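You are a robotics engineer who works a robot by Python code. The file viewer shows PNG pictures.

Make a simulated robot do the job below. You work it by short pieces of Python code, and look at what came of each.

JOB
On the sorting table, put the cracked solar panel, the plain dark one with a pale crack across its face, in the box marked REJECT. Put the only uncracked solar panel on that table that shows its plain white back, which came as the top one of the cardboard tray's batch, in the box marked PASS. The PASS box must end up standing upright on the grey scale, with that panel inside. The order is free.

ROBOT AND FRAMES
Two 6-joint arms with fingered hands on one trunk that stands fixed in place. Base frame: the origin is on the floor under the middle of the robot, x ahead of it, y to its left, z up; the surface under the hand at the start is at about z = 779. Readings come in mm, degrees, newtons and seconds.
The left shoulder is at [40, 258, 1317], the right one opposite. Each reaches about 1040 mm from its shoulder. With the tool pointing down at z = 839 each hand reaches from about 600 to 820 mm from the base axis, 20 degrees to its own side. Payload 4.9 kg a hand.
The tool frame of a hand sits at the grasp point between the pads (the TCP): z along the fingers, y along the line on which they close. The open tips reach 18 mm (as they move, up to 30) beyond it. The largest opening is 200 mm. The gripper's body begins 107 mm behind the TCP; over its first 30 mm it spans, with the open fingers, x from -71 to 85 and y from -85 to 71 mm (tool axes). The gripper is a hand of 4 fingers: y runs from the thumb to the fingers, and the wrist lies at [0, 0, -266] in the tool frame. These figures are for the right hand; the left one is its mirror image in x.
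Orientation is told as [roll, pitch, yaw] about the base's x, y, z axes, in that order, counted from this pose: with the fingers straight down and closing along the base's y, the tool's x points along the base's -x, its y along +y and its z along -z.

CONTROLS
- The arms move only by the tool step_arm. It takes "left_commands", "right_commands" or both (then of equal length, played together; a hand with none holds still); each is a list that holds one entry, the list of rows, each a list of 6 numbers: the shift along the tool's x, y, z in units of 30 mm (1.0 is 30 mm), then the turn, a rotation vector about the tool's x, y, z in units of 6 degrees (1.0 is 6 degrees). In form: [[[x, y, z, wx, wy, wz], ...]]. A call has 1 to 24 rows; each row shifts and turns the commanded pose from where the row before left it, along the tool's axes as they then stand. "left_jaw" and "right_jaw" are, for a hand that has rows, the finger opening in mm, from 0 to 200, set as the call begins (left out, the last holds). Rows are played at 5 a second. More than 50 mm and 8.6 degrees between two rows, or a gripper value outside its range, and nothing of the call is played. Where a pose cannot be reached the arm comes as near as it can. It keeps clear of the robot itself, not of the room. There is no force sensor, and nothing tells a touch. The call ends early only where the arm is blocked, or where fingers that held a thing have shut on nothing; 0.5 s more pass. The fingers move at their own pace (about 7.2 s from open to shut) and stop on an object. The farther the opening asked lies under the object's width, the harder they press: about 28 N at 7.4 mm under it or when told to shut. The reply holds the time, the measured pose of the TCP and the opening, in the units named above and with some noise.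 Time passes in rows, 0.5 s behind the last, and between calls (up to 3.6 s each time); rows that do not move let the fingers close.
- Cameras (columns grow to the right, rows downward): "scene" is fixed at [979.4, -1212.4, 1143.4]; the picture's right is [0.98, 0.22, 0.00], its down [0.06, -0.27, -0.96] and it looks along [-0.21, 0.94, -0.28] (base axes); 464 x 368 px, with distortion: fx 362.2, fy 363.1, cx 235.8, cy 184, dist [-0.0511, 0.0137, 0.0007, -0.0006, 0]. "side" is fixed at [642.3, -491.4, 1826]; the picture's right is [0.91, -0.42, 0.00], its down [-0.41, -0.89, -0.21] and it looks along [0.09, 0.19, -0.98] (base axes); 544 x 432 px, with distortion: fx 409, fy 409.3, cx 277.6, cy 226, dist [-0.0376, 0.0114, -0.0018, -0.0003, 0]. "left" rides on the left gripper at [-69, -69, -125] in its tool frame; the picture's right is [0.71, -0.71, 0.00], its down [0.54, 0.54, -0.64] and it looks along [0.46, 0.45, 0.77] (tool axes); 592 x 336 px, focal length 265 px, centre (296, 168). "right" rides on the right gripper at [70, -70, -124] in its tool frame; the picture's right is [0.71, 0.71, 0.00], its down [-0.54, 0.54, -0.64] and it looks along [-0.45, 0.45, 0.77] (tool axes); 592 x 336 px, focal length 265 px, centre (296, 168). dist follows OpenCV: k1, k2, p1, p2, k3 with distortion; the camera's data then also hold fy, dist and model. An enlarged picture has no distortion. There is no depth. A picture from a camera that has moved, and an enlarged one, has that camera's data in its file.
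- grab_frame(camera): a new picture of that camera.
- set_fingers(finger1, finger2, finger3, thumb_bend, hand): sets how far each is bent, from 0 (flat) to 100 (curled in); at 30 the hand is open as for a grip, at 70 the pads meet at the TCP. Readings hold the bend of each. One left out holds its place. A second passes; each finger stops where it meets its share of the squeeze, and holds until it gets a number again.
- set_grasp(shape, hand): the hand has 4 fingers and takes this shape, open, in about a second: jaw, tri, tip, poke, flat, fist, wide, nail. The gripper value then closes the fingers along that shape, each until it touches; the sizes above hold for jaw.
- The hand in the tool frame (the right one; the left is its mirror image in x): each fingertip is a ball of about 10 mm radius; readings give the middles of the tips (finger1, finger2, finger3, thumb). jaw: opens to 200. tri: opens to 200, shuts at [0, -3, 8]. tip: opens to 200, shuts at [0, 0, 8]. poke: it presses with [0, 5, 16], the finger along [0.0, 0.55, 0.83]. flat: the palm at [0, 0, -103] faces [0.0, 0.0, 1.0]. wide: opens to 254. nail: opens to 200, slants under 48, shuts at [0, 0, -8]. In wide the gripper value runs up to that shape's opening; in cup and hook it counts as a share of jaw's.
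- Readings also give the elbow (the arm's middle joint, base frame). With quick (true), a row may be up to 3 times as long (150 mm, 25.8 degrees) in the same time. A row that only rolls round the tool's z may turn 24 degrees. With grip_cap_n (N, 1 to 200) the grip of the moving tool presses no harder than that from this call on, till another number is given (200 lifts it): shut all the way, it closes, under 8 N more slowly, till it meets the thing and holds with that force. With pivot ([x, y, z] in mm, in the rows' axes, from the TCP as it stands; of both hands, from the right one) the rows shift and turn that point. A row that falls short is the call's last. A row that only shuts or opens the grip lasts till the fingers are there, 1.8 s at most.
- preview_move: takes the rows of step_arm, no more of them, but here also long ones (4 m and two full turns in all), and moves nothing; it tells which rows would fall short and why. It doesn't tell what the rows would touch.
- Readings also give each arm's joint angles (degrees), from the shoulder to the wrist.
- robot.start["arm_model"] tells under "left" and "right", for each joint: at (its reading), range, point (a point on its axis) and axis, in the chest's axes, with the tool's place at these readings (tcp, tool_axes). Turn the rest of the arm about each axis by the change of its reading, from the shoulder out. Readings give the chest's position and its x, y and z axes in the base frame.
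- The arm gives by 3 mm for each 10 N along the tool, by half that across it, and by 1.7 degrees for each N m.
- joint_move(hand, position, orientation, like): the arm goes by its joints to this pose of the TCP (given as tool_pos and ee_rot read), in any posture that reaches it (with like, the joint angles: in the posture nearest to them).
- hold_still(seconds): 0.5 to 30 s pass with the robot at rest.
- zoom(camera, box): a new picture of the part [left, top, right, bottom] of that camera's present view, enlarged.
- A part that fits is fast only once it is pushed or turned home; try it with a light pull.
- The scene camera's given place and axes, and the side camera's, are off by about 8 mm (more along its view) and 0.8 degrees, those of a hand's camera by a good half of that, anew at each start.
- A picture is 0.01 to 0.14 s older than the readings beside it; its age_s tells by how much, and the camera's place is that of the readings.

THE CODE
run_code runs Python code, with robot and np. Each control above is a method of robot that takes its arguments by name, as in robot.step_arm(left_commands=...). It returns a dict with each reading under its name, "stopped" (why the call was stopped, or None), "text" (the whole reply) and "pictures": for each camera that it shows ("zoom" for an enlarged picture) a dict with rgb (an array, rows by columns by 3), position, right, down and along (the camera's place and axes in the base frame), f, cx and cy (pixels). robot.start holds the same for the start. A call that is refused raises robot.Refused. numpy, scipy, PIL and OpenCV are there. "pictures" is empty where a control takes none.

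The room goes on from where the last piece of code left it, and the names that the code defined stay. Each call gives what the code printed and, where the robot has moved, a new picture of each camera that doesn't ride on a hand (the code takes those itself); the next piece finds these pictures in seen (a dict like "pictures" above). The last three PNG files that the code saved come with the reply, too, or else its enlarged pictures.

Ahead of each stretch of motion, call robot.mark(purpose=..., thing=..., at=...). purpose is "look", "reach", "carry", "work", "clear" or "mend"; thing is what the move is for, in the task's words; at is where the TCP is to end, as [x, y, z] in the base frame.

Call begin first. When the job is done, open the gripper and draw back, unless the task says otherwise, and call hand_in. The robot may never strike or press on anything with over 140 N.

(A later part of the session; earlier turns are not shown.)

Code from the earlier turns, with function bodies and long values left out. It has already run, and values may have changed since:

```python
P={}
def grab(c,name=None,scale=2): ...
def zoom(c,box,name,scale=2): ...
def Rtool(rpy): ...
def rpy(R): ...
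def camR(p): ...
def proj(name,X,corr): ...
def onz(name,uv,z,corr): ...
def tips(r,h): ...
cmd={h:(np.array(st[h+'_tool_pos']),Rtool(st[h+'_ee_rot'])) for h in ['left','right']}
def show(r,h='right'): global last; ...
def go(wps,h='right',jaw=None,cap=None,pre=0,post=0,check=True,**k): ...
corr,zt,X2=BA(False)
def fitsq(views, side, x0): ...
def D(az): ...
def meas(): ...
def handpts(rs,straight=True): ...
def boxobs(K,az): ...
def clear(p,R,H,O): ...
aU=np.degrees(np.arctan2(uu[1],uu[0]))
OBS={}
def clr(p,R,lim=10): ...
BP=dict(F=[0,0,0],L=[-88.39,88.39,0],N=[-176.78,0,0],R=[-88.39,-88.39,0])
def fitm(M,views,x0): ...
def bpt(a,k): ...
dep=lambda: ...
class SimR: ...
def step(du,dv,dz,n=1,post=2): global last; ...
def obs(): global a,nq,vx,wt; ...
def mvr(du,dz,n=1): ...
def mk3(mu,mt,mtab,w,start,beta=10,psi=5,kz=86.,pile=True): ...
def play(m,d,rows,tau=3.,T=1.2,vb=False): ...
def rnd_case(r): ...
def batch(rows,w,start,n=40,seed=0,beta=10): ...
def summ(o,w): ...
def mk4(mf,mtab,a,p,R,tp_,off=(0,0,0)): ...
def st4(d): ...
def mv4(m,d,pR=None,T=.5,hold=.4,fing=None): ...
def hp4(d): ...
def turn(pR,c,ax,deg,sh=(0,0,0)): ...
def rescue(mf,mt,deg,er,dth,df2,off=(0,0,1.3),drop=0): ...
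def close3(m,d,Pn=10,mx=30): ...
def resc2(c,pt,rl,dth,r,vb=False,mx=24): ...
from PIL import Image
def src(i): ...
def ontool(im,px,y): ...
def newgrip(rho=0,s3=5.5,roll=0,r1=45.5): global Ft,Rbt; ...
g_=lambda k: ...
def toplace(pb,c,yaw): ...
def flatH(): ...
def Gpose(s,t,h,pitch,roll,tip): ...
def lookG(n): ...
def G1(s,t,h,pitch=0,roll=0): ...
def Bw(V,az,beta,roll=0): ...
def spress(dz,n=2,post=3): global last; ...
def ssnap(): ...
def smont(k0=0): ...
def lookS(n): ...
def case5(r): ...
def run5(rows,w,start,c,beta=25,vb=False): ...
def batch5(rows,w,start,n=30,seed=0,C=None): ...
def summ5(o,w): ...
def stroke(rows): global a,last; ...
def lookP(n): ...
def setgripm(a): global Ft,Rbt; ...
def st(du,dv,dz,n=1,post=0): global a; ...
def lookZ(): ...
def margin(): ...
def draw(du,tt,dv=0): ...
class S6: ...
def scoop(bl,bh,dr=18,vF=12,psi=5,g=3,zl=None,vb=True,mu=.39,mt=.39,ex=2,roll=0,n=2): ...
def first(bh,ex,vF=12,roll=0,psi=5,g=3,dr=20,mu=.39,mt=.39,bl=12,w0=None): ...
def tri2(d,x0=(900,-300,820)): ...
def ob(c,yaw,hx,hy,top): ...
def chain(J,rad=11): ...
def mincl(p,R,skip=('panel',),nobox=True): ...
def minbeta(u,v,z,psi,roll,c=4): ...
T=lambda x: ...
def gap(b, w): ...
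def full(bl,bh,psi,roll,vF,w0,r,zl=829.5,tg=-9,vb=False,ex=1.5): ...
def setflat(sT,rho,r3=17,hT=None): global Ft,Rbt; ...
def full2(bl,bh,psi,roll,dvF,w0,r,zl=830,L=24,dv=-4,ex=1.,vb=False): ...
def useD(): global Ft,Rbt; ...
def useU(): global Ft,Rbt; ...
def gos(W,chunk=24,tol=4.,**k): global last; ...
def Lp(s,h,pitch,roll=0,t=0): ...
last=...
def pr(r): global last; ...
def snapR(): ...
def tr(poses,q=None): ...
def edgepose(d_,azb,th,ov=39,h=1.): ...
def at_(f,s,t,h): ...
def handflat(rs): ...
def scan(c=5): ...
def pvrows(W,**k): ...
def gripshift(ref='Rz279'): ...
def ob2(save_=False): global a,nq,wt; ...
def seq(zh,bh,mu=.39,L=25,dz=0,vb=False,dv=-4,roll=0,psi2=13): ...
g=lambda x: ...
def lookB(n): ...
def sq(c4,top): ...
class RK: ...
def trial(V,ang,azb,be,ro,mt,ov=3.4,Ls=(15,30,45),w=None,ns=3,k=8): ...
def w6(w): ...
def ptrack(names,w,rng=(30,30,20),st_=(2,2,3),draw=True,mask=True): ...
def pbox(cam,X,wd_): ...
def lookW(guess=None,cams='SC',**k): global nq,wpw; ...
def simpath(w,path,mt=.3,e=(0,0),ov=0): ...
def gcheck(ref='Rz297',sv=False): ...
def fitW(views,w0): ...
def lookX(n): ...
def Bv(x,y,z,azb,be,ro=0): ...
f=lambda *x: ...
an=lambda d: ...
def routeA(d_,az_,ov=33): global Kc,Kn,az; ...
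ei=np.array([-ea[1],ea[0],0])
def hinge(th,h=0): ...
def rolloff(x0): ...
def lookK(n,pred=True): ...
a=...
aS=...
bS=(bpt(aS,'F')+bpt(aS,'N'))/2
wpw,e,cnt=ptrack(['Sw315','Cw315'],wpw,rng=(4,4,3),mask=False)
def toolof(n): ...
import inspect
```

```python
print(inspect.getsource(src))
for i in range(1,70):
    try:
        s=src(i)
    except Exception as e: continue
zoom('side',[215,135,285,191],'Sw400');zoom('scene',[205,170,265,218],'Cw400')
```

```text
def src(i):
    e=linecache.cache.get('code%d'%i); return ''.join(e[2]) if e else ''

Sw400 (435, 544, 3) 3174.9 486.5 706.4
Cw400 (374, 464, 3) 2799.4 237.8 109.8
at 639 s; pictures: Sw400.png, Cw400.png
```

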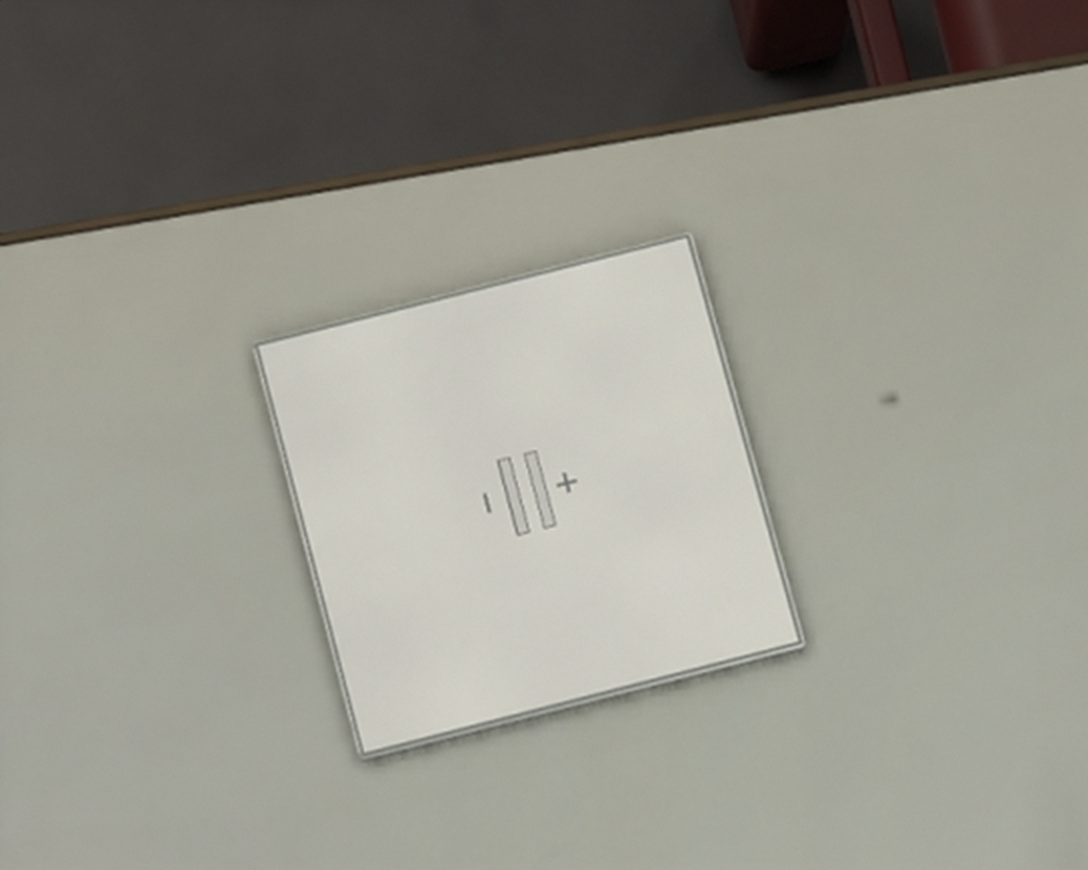

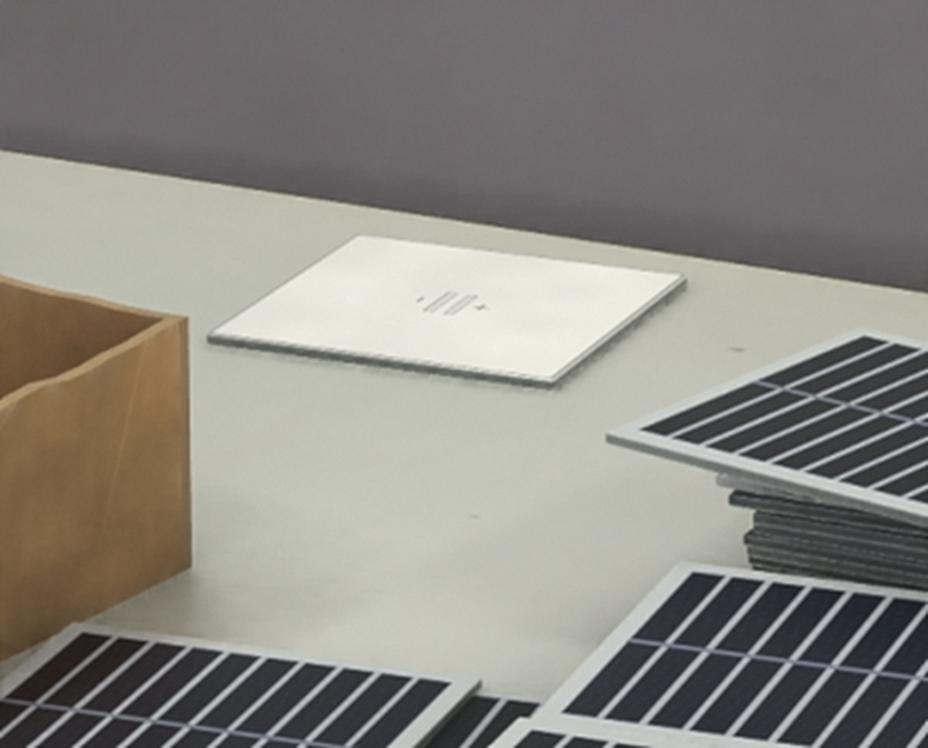

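```python
c4=np.array([onz('Sw400',np.array(u,float),780.6,corr) for u in [(254,344),(691,232),(806,644),(360,756)]]);print(c4,c4.mean(0),[np.linalg.norm(c4[i]-c4[i-1]) for i in range(4)])
e0,e1=[onz('Sw400',np.array(u,float),778.4,corr) for u in [(0,245),(1087,64)]];ed=(e1-e0)/np.linalg.norm(e1-e0);print(e0,e1,np.cross(ed,(c4[0]+c4[1])/2-e0))
c4c=np.array([onz('Cw400',np.array(u,float),780.6,corr) for u in [(357,235),(687,276),(554,381),(207,335)]]);print(c4c,c4c.mean(0))
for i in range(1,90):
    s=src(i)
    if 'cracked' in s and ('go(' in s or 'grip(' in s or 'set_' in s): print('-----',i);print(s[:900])
```

```text
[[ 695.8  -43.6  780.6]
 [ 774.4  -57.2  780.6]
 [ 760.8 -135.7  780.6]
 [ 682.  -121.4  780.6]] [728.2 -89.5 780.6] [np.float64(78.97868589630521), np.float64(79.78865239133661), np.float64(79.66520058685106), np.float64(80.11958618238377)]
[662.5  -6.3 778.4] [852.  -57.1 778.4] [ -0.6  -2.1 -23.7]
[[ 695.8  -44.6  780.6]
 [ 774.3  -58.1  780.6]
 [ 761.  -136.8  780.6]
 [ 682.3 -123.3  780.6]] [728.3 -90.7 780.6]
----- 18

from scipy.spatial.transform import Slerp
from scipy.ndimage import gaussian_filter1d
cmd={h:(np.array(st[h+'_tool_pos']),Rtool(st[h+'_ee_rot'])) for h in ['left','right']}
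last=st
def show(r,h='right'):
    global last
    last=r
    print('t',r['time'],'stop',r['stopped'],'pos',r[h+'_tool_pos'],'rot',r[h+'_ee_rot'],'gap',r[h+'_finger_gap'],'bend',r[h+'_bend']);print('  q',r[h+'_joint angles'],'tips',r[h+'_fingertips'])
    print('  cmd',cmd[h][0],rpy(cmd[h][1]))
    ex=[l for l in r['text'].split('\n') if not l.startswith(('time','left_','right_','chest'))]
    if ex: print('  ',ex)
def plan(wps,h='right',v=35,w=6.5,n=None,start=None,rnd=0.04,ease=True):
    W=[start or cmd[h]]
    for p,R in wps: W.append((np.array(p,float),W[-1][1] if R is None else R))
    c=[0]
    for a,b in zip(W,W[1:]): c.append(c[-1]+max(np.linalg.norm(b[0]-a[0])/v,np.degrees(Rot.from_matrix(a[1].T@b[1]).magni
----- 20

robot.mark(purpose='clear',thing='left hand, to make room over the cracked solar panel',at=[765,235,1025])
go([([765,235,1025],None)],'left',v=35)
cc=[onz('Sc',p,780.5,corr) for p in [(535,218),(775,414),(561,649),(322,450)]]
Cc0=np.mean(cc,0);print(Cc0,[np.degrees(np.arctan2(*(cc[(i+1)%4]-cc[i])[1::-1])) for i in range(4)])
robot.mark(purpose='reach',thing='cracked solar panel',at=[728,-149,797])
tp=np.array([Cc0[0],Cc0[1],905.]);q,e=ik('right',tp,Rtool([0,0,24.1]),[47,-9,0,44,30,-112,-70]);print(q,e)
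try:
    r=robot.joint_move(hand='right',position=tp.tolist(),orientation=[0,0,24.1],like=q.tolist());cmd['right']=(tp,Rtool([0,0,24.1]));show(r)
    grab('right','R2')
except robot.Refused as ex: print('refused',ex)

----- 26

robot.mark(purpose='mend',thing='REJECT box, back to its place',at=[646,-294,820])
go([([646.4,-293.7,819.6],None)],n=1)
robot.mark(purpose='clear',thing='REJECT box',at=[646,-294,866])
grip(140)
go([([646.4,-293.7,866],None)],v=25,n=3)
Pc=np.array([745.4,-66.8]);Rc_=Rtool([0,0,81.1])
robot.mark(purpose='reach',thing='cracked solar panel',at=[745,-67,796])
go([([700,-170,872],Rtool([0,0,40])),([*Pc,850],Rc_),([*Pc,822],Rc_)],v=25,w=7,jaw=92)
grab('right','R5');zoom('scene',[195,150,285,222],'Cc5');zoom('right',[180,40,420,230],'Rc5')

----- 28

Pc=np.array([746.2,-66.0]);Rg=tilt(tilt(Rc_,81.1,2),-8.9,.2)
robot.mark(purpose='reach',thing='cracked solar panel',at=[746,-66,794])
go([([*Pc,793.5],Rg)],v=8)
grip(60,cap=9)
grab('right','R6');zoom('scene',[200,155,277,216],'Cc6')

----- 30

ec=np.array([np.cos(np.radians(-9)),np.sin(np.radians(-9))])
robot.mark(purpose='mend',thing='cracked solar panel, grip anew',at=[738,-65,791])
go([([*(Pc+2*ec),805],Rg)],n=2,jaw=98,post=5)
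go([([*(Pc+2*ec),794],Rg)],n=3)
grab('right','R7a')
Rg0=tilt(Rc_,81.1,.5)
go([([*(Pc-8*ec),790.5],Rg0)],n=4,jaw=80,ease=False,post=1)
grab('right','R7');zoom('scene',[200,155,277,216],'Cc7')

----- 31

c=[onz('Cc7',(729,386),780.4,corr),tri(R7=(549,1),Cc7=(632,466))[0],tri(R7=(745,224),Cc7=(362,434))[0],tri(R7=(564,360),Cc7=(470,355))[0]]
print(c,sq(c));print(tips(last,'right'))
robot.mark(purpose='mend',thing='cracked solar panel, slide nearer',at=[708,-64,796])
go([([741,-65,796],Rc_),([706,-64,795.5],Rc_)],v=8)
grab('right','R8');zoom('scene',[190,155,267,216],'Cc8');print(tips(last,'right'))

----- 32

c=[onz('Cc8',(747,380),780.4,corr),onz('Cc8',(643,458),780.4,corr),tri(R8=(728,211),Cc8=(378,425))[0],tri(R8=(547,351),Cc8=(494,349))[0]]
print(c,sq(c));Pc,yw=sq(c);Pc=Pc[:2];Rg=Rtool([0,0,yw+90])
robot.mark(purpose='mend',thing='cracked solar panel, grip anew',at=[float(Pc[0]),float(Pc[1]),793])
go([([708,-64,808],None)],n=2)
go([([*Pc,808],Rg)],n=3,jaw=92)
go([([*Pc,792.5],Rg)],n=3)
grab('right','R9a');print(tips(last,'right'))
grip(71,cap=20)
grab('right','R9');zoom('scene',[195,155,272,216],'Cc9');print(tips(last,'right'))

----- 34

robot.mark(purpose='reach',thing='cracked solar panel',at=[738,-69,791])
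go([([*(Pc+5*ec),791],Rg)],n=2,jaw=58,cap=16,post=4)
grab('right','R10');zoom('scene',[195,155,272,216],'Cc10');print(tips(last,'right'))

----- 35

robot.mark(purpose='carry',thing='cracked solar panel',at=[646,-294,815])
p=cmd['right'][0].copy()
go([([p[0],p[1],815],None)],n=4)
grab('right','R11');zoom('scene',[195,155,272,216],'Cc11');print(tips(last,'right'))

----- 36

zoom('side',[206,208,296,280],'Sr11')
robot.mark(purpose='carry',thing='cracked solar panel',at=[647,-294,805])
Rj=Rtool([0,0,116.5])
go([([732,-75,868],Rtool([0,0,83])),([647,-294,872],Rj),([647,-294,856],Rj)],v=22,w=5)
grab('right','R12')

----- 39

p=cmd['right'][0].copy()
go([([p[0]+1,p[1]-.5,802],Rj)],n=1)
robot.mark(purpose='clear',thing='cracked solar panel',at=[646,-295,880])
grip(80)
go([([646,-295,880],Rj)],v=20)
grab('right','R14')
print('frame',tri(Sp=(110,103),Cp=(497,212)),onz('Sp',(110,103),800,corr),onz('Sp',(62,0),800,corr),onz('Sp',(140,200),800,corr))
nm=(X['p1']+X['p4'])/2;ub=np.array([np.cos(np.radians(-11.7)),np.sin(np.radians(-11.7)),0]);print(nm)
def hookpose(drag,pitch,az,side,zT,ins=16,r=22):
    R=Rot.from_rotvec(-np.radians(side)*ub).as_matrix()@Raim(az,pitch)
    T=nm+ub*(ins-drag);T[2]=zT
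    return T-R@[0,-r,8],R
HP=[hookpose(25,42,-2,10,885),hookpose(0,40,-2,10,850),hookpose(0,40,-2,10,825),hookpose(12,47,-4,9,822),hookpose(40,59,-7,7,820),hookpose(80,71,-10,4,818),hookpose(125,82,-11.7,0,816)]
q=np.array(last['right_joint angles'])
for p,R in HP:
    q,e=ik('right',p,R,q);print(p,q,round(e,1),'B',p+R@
at 639 s; pictures: none, as the robot has not moved
```

```python
print(bS,ei,last['right_fingertips'])
H=handpts([44,44,44,44],straight=False)
Kb=np.array([bS[0],bS[1],796.])-88.4*D(-13.6);BO=boxobs(Kb,-13.6)
p0,Ra=cmd['right'];ei3=np.array([ei[0],ei[1],0.])
Rw=Rtool([0,0,-9.9]);Pw_=np.array([728.2,-90.0])
W1=[(p0-9*ei3+[0,0,5],Ra),(p0-14*ei3+[0,0,70],Ra),(p0+[0,15,105],Rtool([0,-18,-12]))]
t,poses=pvrows(W1,v=25);print(t)
for p,R in [cmd['right']]+poses: print(p,clear(p,R,H,BO),clr(p,R))
W2=[(np.array([650,-370,925.]),Rtool([0,0,-11])),(np.array([722,-110,890.]),Rw),(np.array([*Pw_,830.]),Rw)]
t,poses2=pvrows(W2,start=poses[-1]);print(t)
Q,e=tr(poses+poses2+[(np.array([*Pw_,791.]),Rw)]);print(Q,e)
```

```text
[ 650.7 -599.4  846.5] [ 1.  -0.2  0. ] [[41.9, -0.6, 8.2], [-0.3, 45.6, 9.6], [-46.3, 1.6, 9.7], [-0.3, -43.4, 8.5]]
right hand would fall short: row 4 (row 4: the arm can't take that pose from this posture; short by 6.0 mm and 0.0 degrees; another posture of the arm reaches the last pose)
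[ 580.  -586.2  828.1] {'f1': 3.8, 'f2': 4.6, 'f4': 6.2} {'scale/f1': 9.8, 'tab/f1': 6.5}
[ 573.4 -584.9  833.8] {'f1': 10.4, 'f2': 9.1, 'f4': 11.2} {}
[ 569.9 -584.3  850.1] {'f1': 13.9, 'f2': 11.6, 'f4': 13.8} {}
[ 568.1 -583.9  873.7] {} {}
[ 566.9 -583.3  896.3] {} {}
[ 570.5 -579.7  909. ] {} {}
[ 575.  -575.8  920.2] {} {}
[ 578.3 -572.8  928.7] {} {}
[ 580.  -571.2  933.1] {} {}
every row is in reach
[[-14.8  61.6   0.   98.   61.1 -50.7 -51.5]
 [-17.4  66.7   0.  100.3  62.1 -48.8 -47.8]
 [-21.4  75.3   0.  102.8  63.4 -44.7 -42.2]
 [-29.2  90.    0.  104.5  63.5 -35.6 -32.6]
 [-34.5 103.9   0.  103.5  74.7 -31.5 -31.9]
 [-38.2 115.    0.  100.8  92.7 -30.4 -39.6]
 [-40.3 121.6   0.   98.2 107.8 -31.8 -47.7]
 [-41.4 124.8   0.   96.6 115.6 -33.3 -51.8]
 [-43.  128.3   0.   96.2 119.8 -32.3 -53.1]
 [-45.7 134.5   0.   95.4 128.3 -31.3 -56.1]
 [-48.7 142.1   0.   93.7 140.4 -31.4 -60.8]
 [-50.4 147.    0.   92.5 150.4 -32.5 -65.4]
 [-49.7 147.    0.   93.5 155.8 -32.3 -70. ]
 [-49.2 147.    0.   94.5 161.3 -32.2 -74.5]
 [-48.3 147.    0.   96.5 164.  -30.9 -77. ]
 [-47.2 147.    0.   99.5 164.  -27.4 -78.1]
 [-46.3 147.    0.  102.5 164.  -23.3 -79.7]
 [-45.5 147.    0.  105.3 164.  -19.3 -81.4]
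 [-44.7 147.    0.  108.  164.  -15.6 -83. ]
 [-43.9 147.    0.  110.6 164.  -12.2 -84.5]
 [-43.2 147.    0.  112.9 164.   -9.2 -85.9]
 [-42.4 147.    0.  115.1 164.   -6.6 -87.1]
 [-42.1 147.    0.  116.9 164.   -4.2 -88.2]
 [-43.3 147.    0.  117.6 164.   -1.9 -89.8]
 [-44.8 147.    0.  117.6 164.   -0.3 -91. ]
 [-52.5 147.    0.  109.2  56.7  17.4   7.7]
 [-56.3 147.    0.  107.6  64.1  18.6  -1.3]] 325.18420568876655
at 639 s; pictures: scene, side
```

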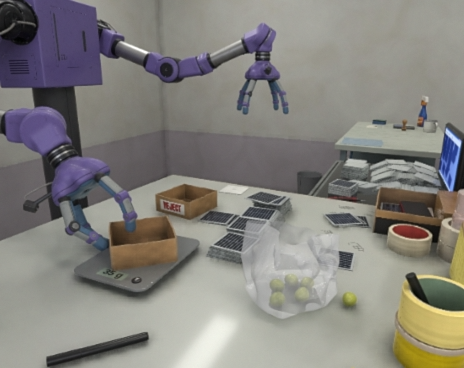

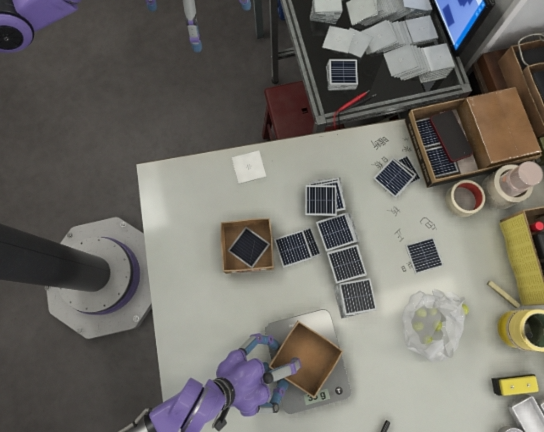

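```python
W1=[(p0-6*ei3+[0,0,5],Rtool([3,-34,-13])),(p0-8*ei3+[0,0,48],Rtool([1,-20,-13])),(p0+[18,25,85],Rtool([0,-3,-12]))]
t,poses=pvrows(W1,v=22,w=5);print(t)
for p,R in [cmd['right']]+poses: print(p,clear(p,R,H,BO),clr(p,R))
W2=[(np.array([660,-370,915.]),Rtool([0,0,-11])),(np.array([722,-110,885.]),Rw),(np.array([*Pw_,830.]),Rw)]
t,poses2=pvrows(W1+W2);print(t)
Q,e=tr(poses2+[(np.array([*Pw_,791.]),Rw)]);print(Q,e)
```

```text
every row is in reach
[ 580.  -586.2  828.1] {'f1': 3.8, 'f2': 4.6, 'f4': 6.2} {'scale/f1': 9.8, 'tab/f1': 6.5}
[ 576.7 -585.6  831.5] {'f1': 8.2, 'f2': 6.9, 'f4': 9.1} {}
[ 573.8 -585.   840.4] {'f1': 12.8, 'f2': 8.8, 'f4': 11.9} {}
[ 573.2 -584.9  854.6] {'f2': 9.6, 'f4': 13.1} {}
[ 572.5 -584.7  868.8] {} {}
[ 575.7 -581.5  881.1] {} {}
[ 582.7 -575.1  891.3] {} {}
[ 589.9 -568.6  901.4] {} {}
[ 595.2 -563.8  909.1] {} {}
[ 598.  -561.2  913.1] {} {}
every row is in reach
[[ -11.1   59.2    0.    96.7   63.7  -57.   -52.8]
 [  -7.7   59.1    0.    96.7   68.6  -66.6  -51.1]
 [  -1.    56.8    0.    95.3   74.4  -81.4  -48.8]
 [   7.3   52.1    0.    92.2   78.6  -97.7  -45.9]
 [  16.1   46.1    0.    87.6   81.6 -113.9  -42.1]
 [  23.6   40.6    0.    82.9   83.6 -127.4  -37.6]
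 [  28.1   35.9    0.    80.4   84.3 -136.1  -33. ]
 [  30.2   31.6    0.    80.1   83.7 -141.1  -29.2]
 [  31.7   27.3    0.    80.1   82.4 -144.7  -25.8]
 [  33.3   23.     0.    79.7   80.7 -147.8  -23. ]
 [  34.8   18.7    0.    78.9   78.6 -150.1  -20.8]
 [  36.3   14.5    0.    77.7   75.7 -151.3  -19.4]
 [  37.4   10.5    0.    76.5   72.  -151.2  -18.9]
 [  38.2    6.7    0.    75.2   67.4 -149.8  -19.4]
 [  39.1    2.9    0.    73.4   62.4 -147.7  -20.3]
 [  40.2   -0.6    0.    71.2   57.2 -145.   -21.5]
 [  41.4   -4.     0.    68.4   52.1 -141.8  -22.8]
 [  42.9   -7.1    0.    65.    47.2 -138.2  -24. ]
 [  44.6   -9.9    0.    60.9   42.5 -134.2  -25.1]
 [  46.4  -12.2    0.    56.    38.  -129.3  -26.5]
 [  47.9  -13.5    0.    50.5   33.4 -122.9  -28.8]
 [  48.9  -14.     0.    45.6   30.1 -117.1  -31. ]
 [  49.6  -14.1    0.    42.6   28.4 -113.8  -32.2]
 [  50.7  -13.6    0.    35.2   24.5 -104.8  -36. ]] 1.4188451331177702e-12
at 639 s; pictures: scene, side
```

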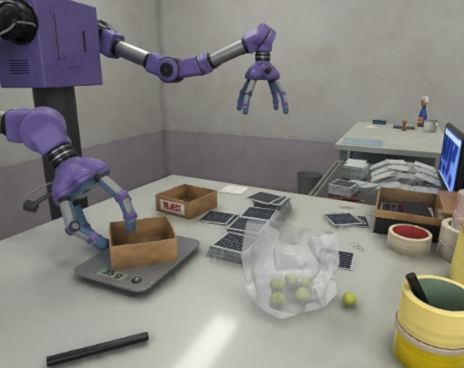

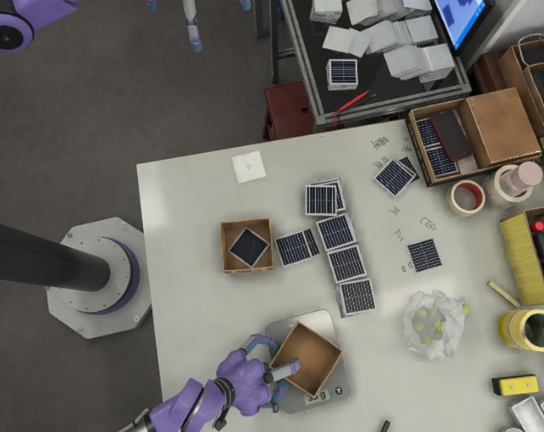

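```python
robot.mark(purpose='clear',thing='PASS box',at=W1[-1][0].tolist())
go(W1,v=18,w=4)
robot.mark(purpose='reach',thing='solar panel that shows its white back',at=[728.2,-90.0,793.0])
r=robot.set_grasp(shape='nail',hand='right');show(r)
grab('right','R401');zoom('side',[245,300,375,412],'Sp401')
```

```text
t 642.1 stop None pos [598.1, -561.0, 912.6] rot [-0.1, -3.4, -11.9] gap 46.0 bend [57.0, 56.0, 56.0, 56.0]
  q [27.6, 38.6, 0.0, 79.3, 85.1, -134.1, -35.5] tips [[41.9, -0.6, 8.2], [-0.2, 43.2, 8.6], [-44.9, 0.1, 7.6], [-0.3, -43.4, 8.5]]
  cmd [ 598.  -561.2  913.1] [ -0.  -3. -12.]
   ["right joints allow a turn about the tool's z of: [200.0, -130.0]"]
t 643.0 stop None pos [597.9, -561.2, 912.7] rot [-0.2, -3.3, -12.0] gap 187.3 bend [0.0, 31.0, 0.0, 33.0]
  q [27.5, 38.6, 0.0, 79.4, 85.1, -134.0, -35.5] tips [[140.8, -0.5, -7.6], [0.0, 105.6, 8.7], [-144.1, 0.6, -11.0], [-0.4, -106.7, 8.6]]
  cmd [ 598.  -561.2  913.1] [ -0.  -3. -12.]
Sp401 (435, 544, 3) 1561.8 146.7 -283.3
at 643 s; pictures: scene, side, R401.png, Sp401.png
```

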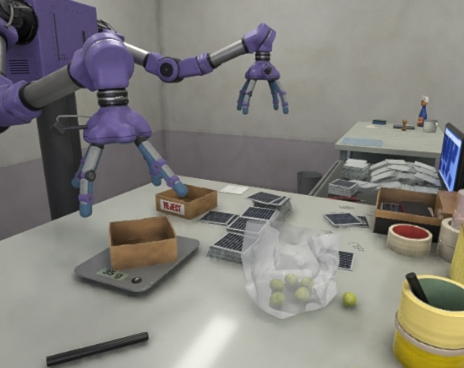

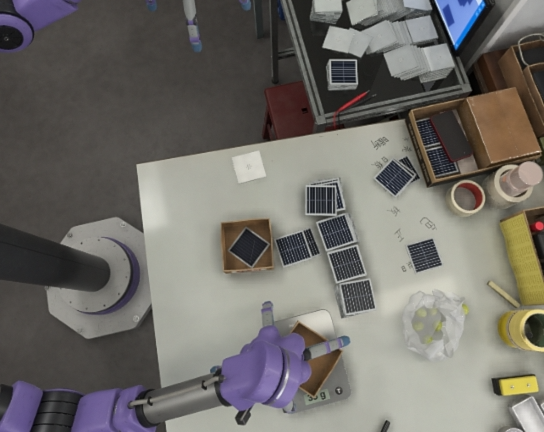

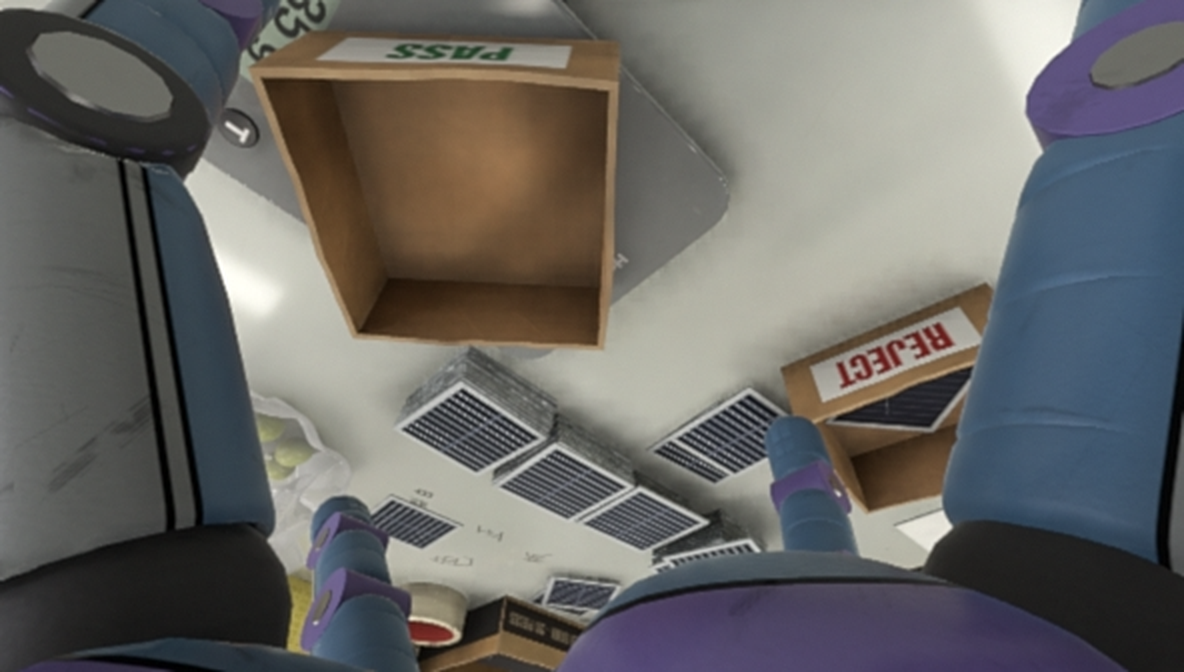

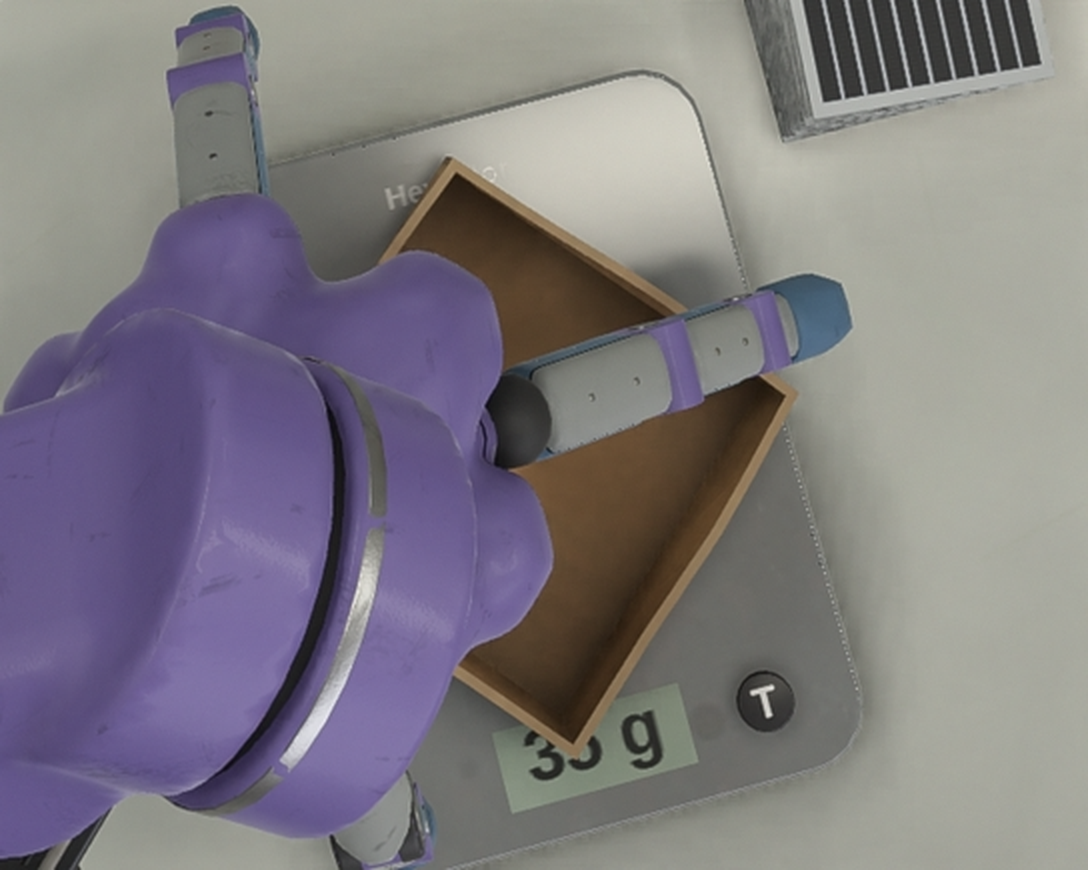

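```python
W2=[(np.array([660,-370,915.]),Rtool([0,0,-11])),(np.array([722,-110,885.]),Rw),(np.array([*Pw_,815.]),Rw)]
go(W2,jaw=90,cap=16,v=28)
grab('right','R402');zoom('scene',[195,155,272,216],'Cw402');print(tips(last,'right'))
```

```text
t 648.0 stop None pos [728.7, -91.6, 814.9] rot [-0.2, -0.1, -9.9] gap 89.7 bend [0.0, 52.0, 0.0, 52.0]
  q [50.0, -13.8, 0.0, 39.7, 26.5, -110.2, -33.8] tips [[147.0, 0.2, -13.0], [-0.3, 55.4, 7.8], [-144.1, 0.6, -11.0], [0.1, -53.9, 7.9]]
  cmd [728.2 -90.  815. ] [ 0.   0.  -9.9]
   ["right joints allow a turn about the tool's z of: [200.0, -130.0]"]
Cw402 (374, 464, 3) 2180.4 245.9 177.9
[[ 583.9  -66.1  827.6]
 [ 738.5  -37.1  806.9]
 [ 870.7 -115.7  826.1]
 [ 719.3 -144.7  807.2]]
at 648 s; pictures: scene, side, R402.png, Cw402.png
```

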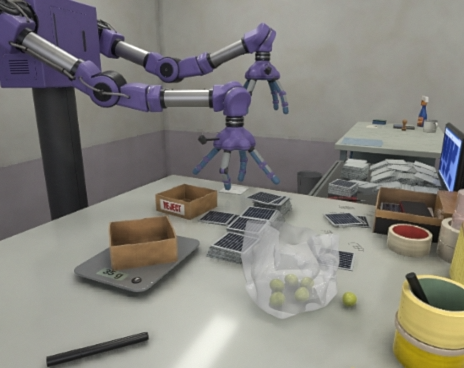

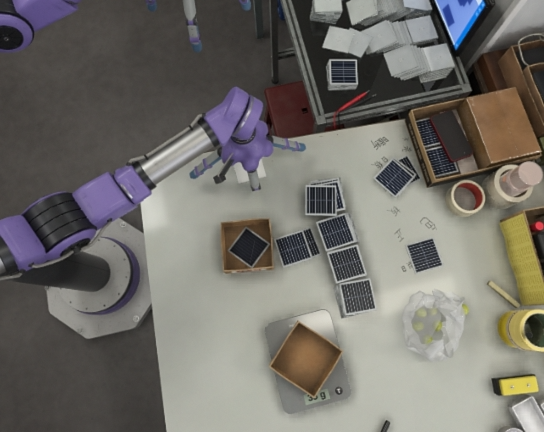

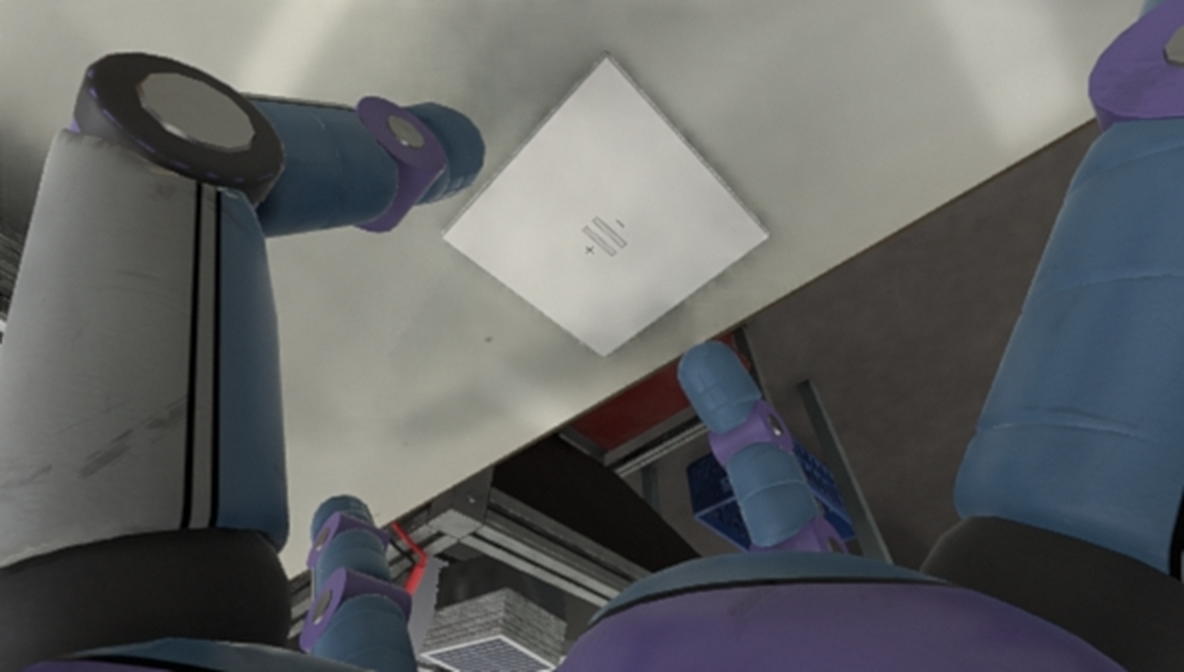

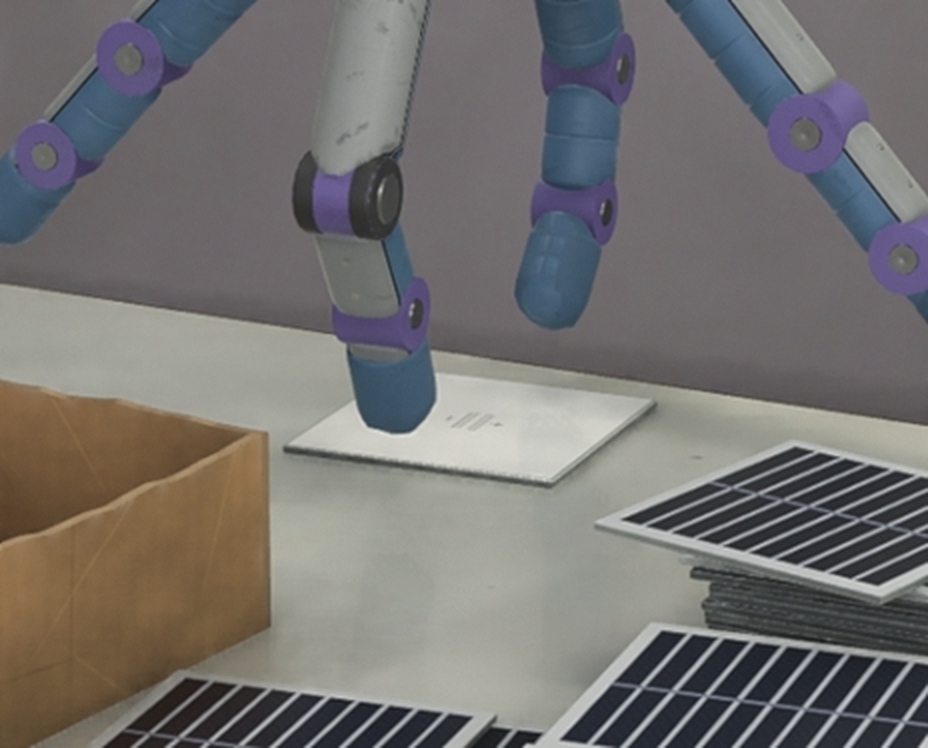

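```python
uv=[(607,52),(770,235),(605,357),(443,236)]
c=np.array([onz('R402',np.array(u,float),780.6,corr) for u in uv]);pm,Rm=meas();print(c,c.mean(0),(c-pm)@Rm)
cf,cost=fitsq({'R402':[np.array(u,float) for u in uv]},79.3,[728,-90,780]);print(cf,cf.mean(0),cost,(cf.mean(0)-pm)@Rm)
print([proj('R402',t,corr).round() for t in tips(last,'right')],[proj('Cw402',t,corr).round() for t in tips(last,'right')])
```

```text
[[ 682.5 -122.5  780.6]
 [ 696.3  -44.8  780.6]
 [ 773.7  -57.9  780.6]
 [ 759.9 -135.4  780.6]] [728.1 -90.1 780.6] [[ 40.3 -38.3  34.4]
 [ 40.   40.7  34.1]
 [-38.4  41.   34.2]
 [-38.2 -37.6  34.5]]
[[ 683.1 -122.   777.9]
 [ 696.5  -43.9  779.1]
 [ 774.6  -57.3  779.5]
 [ 761.2 -135.4  778.4]] [728.9 -89.7 778.7] 0.8338149132384097 [ 0.2  2.1 36.2]
[array([1340., -251.]), array([714., 372.]), array([347., 520.]), array([453., 154.])] [array([  4., 207.]), array([549., 283.]), array([977., 323.]), array([394., 385.])]
at 648 s; pictures: none, as the robot has not moved
```

```python
go([([728.0,-89.6,793.0],Rw)],n=4)
go([([728.0,-89.6,791.0],Rw)],n=2,jaw=58,cap=16,post=5)
grab('right','R403');zoom('scene',[195,155,272,216],'Cw403');print(tips(last,'right'))
```

```text
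t 649.4 stop None pos [730.8, -91.1, 797.4] rot [0.2, -0.4, -10.0] gap 90.7 bend [0.0, 53.0, 0.0, 52.0]
  q [50.6, -13.6, 0.0, 36.3, 24.8, -105.7, -35.7] tips [[147.0, 0.2, -13.0], [0.5, 53.5, 8.1], [-144.1, 0.6, -11.0], [-0.1, -54.1, 8.0]]
  cmd [728.  -89.6 793. ] [ 0.   0.  -9.9]
   ["right joints allow a turn about the tool's z of: [200.0, -130.0]"]
t 651.2 stop None pos [731.2, -89.7, 792.5] rot [-0.4, -0.3, -10.1] gap 63.5 bend [24.0, 59.0, 21.0, 54.0]
  q [51.2, -13.7, 0.0, 34.4, 23.7, -104.4, -35.9] tips [[118.6, 0.2, 4.2], [0.3, 41.2, 1.7], [-122.7, 0.4, 3.2], [0.1, -41.3, 2.1]]
  cmd [728.  -89.6 791. ] [ 0.   0.  -9.9]
   ["right joints allow a turn about the tool's z of: [200.0, -130.0]"]
Cw403 (374, 464, 3) 2180.4 245.9 177.9
[[ 614.5  -68.7  787.7]
 [ 738.1  -49.1  790.5]
 [ 852.1 -110.8  789.9]
 [ 723.9 -130.4  790.7]]
at 651 s; pictures: scene, side, R403.png, Cw403.png
```

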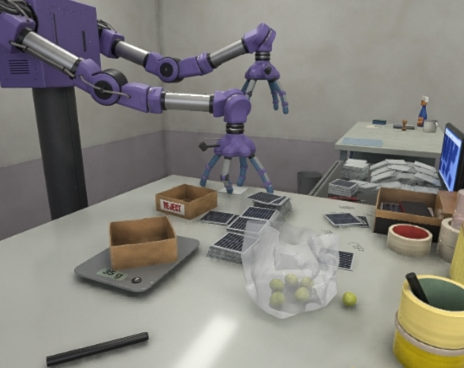

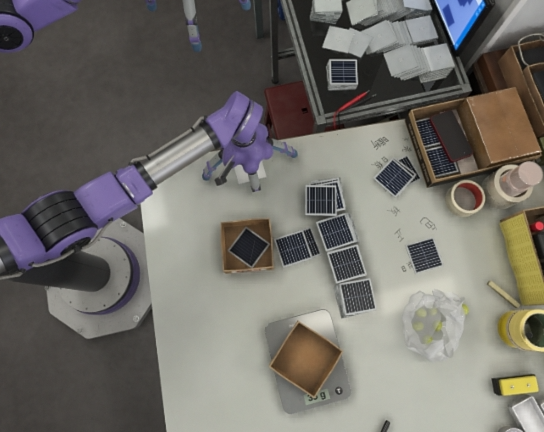

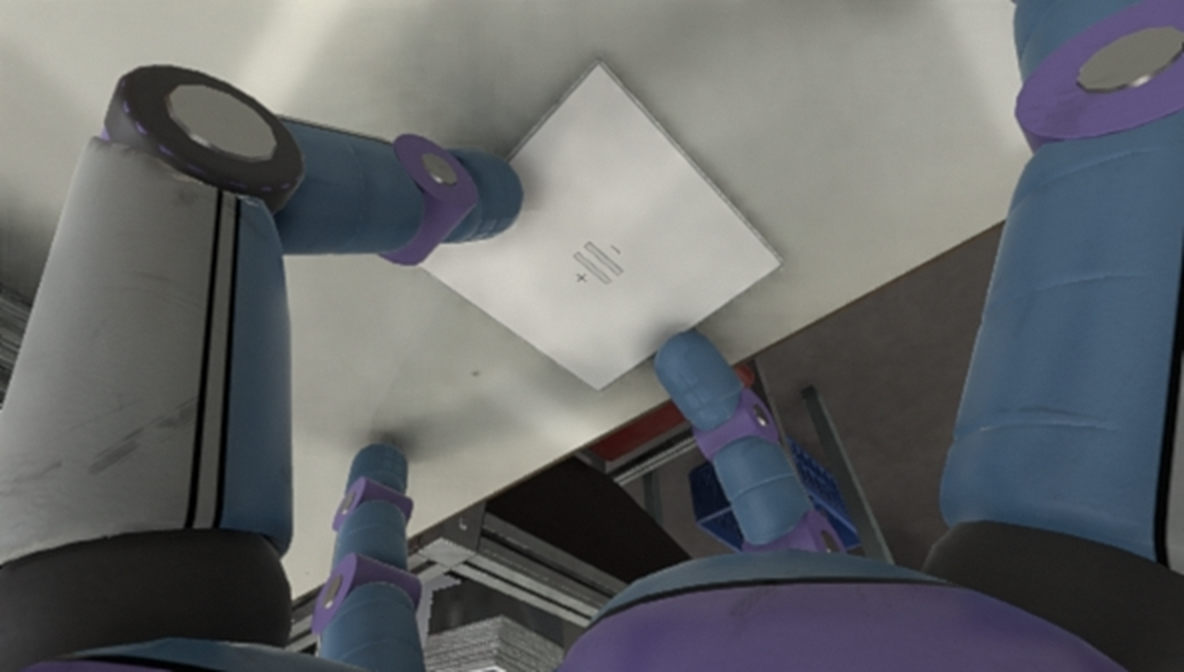

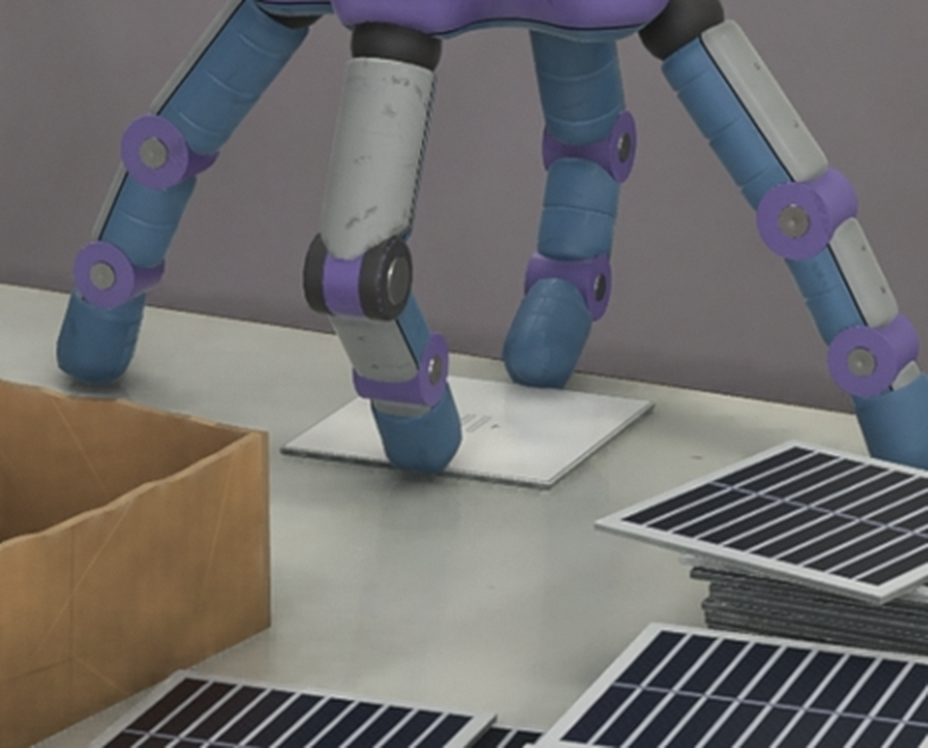

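```python
a=np.hstack([np.asarray(P[n]['rgb']) for n in ('Cc10','Cc11')]);Image.fromarray(a).resize((a.shape[1]*2,a.shape[0]*2),Image.LANCZOS).save('cmp1.png')
a=np.vstack([np.asarray(P[n]['rgb']) for n in ('R10','R11')]);Image.fromarray(a).resize((a.shape[1]*2,a.shape[0]*2),Image.LANCZOS).save('cmp2.png')
zoom('scene',[214,175,254,207],'Cw403b')
```

```text
Cw403b (374, 464, 3) 4199.1 252.5 105.7
at 651 s; pictures: cmp1.png, cmp2.png, Cw403b.png
```

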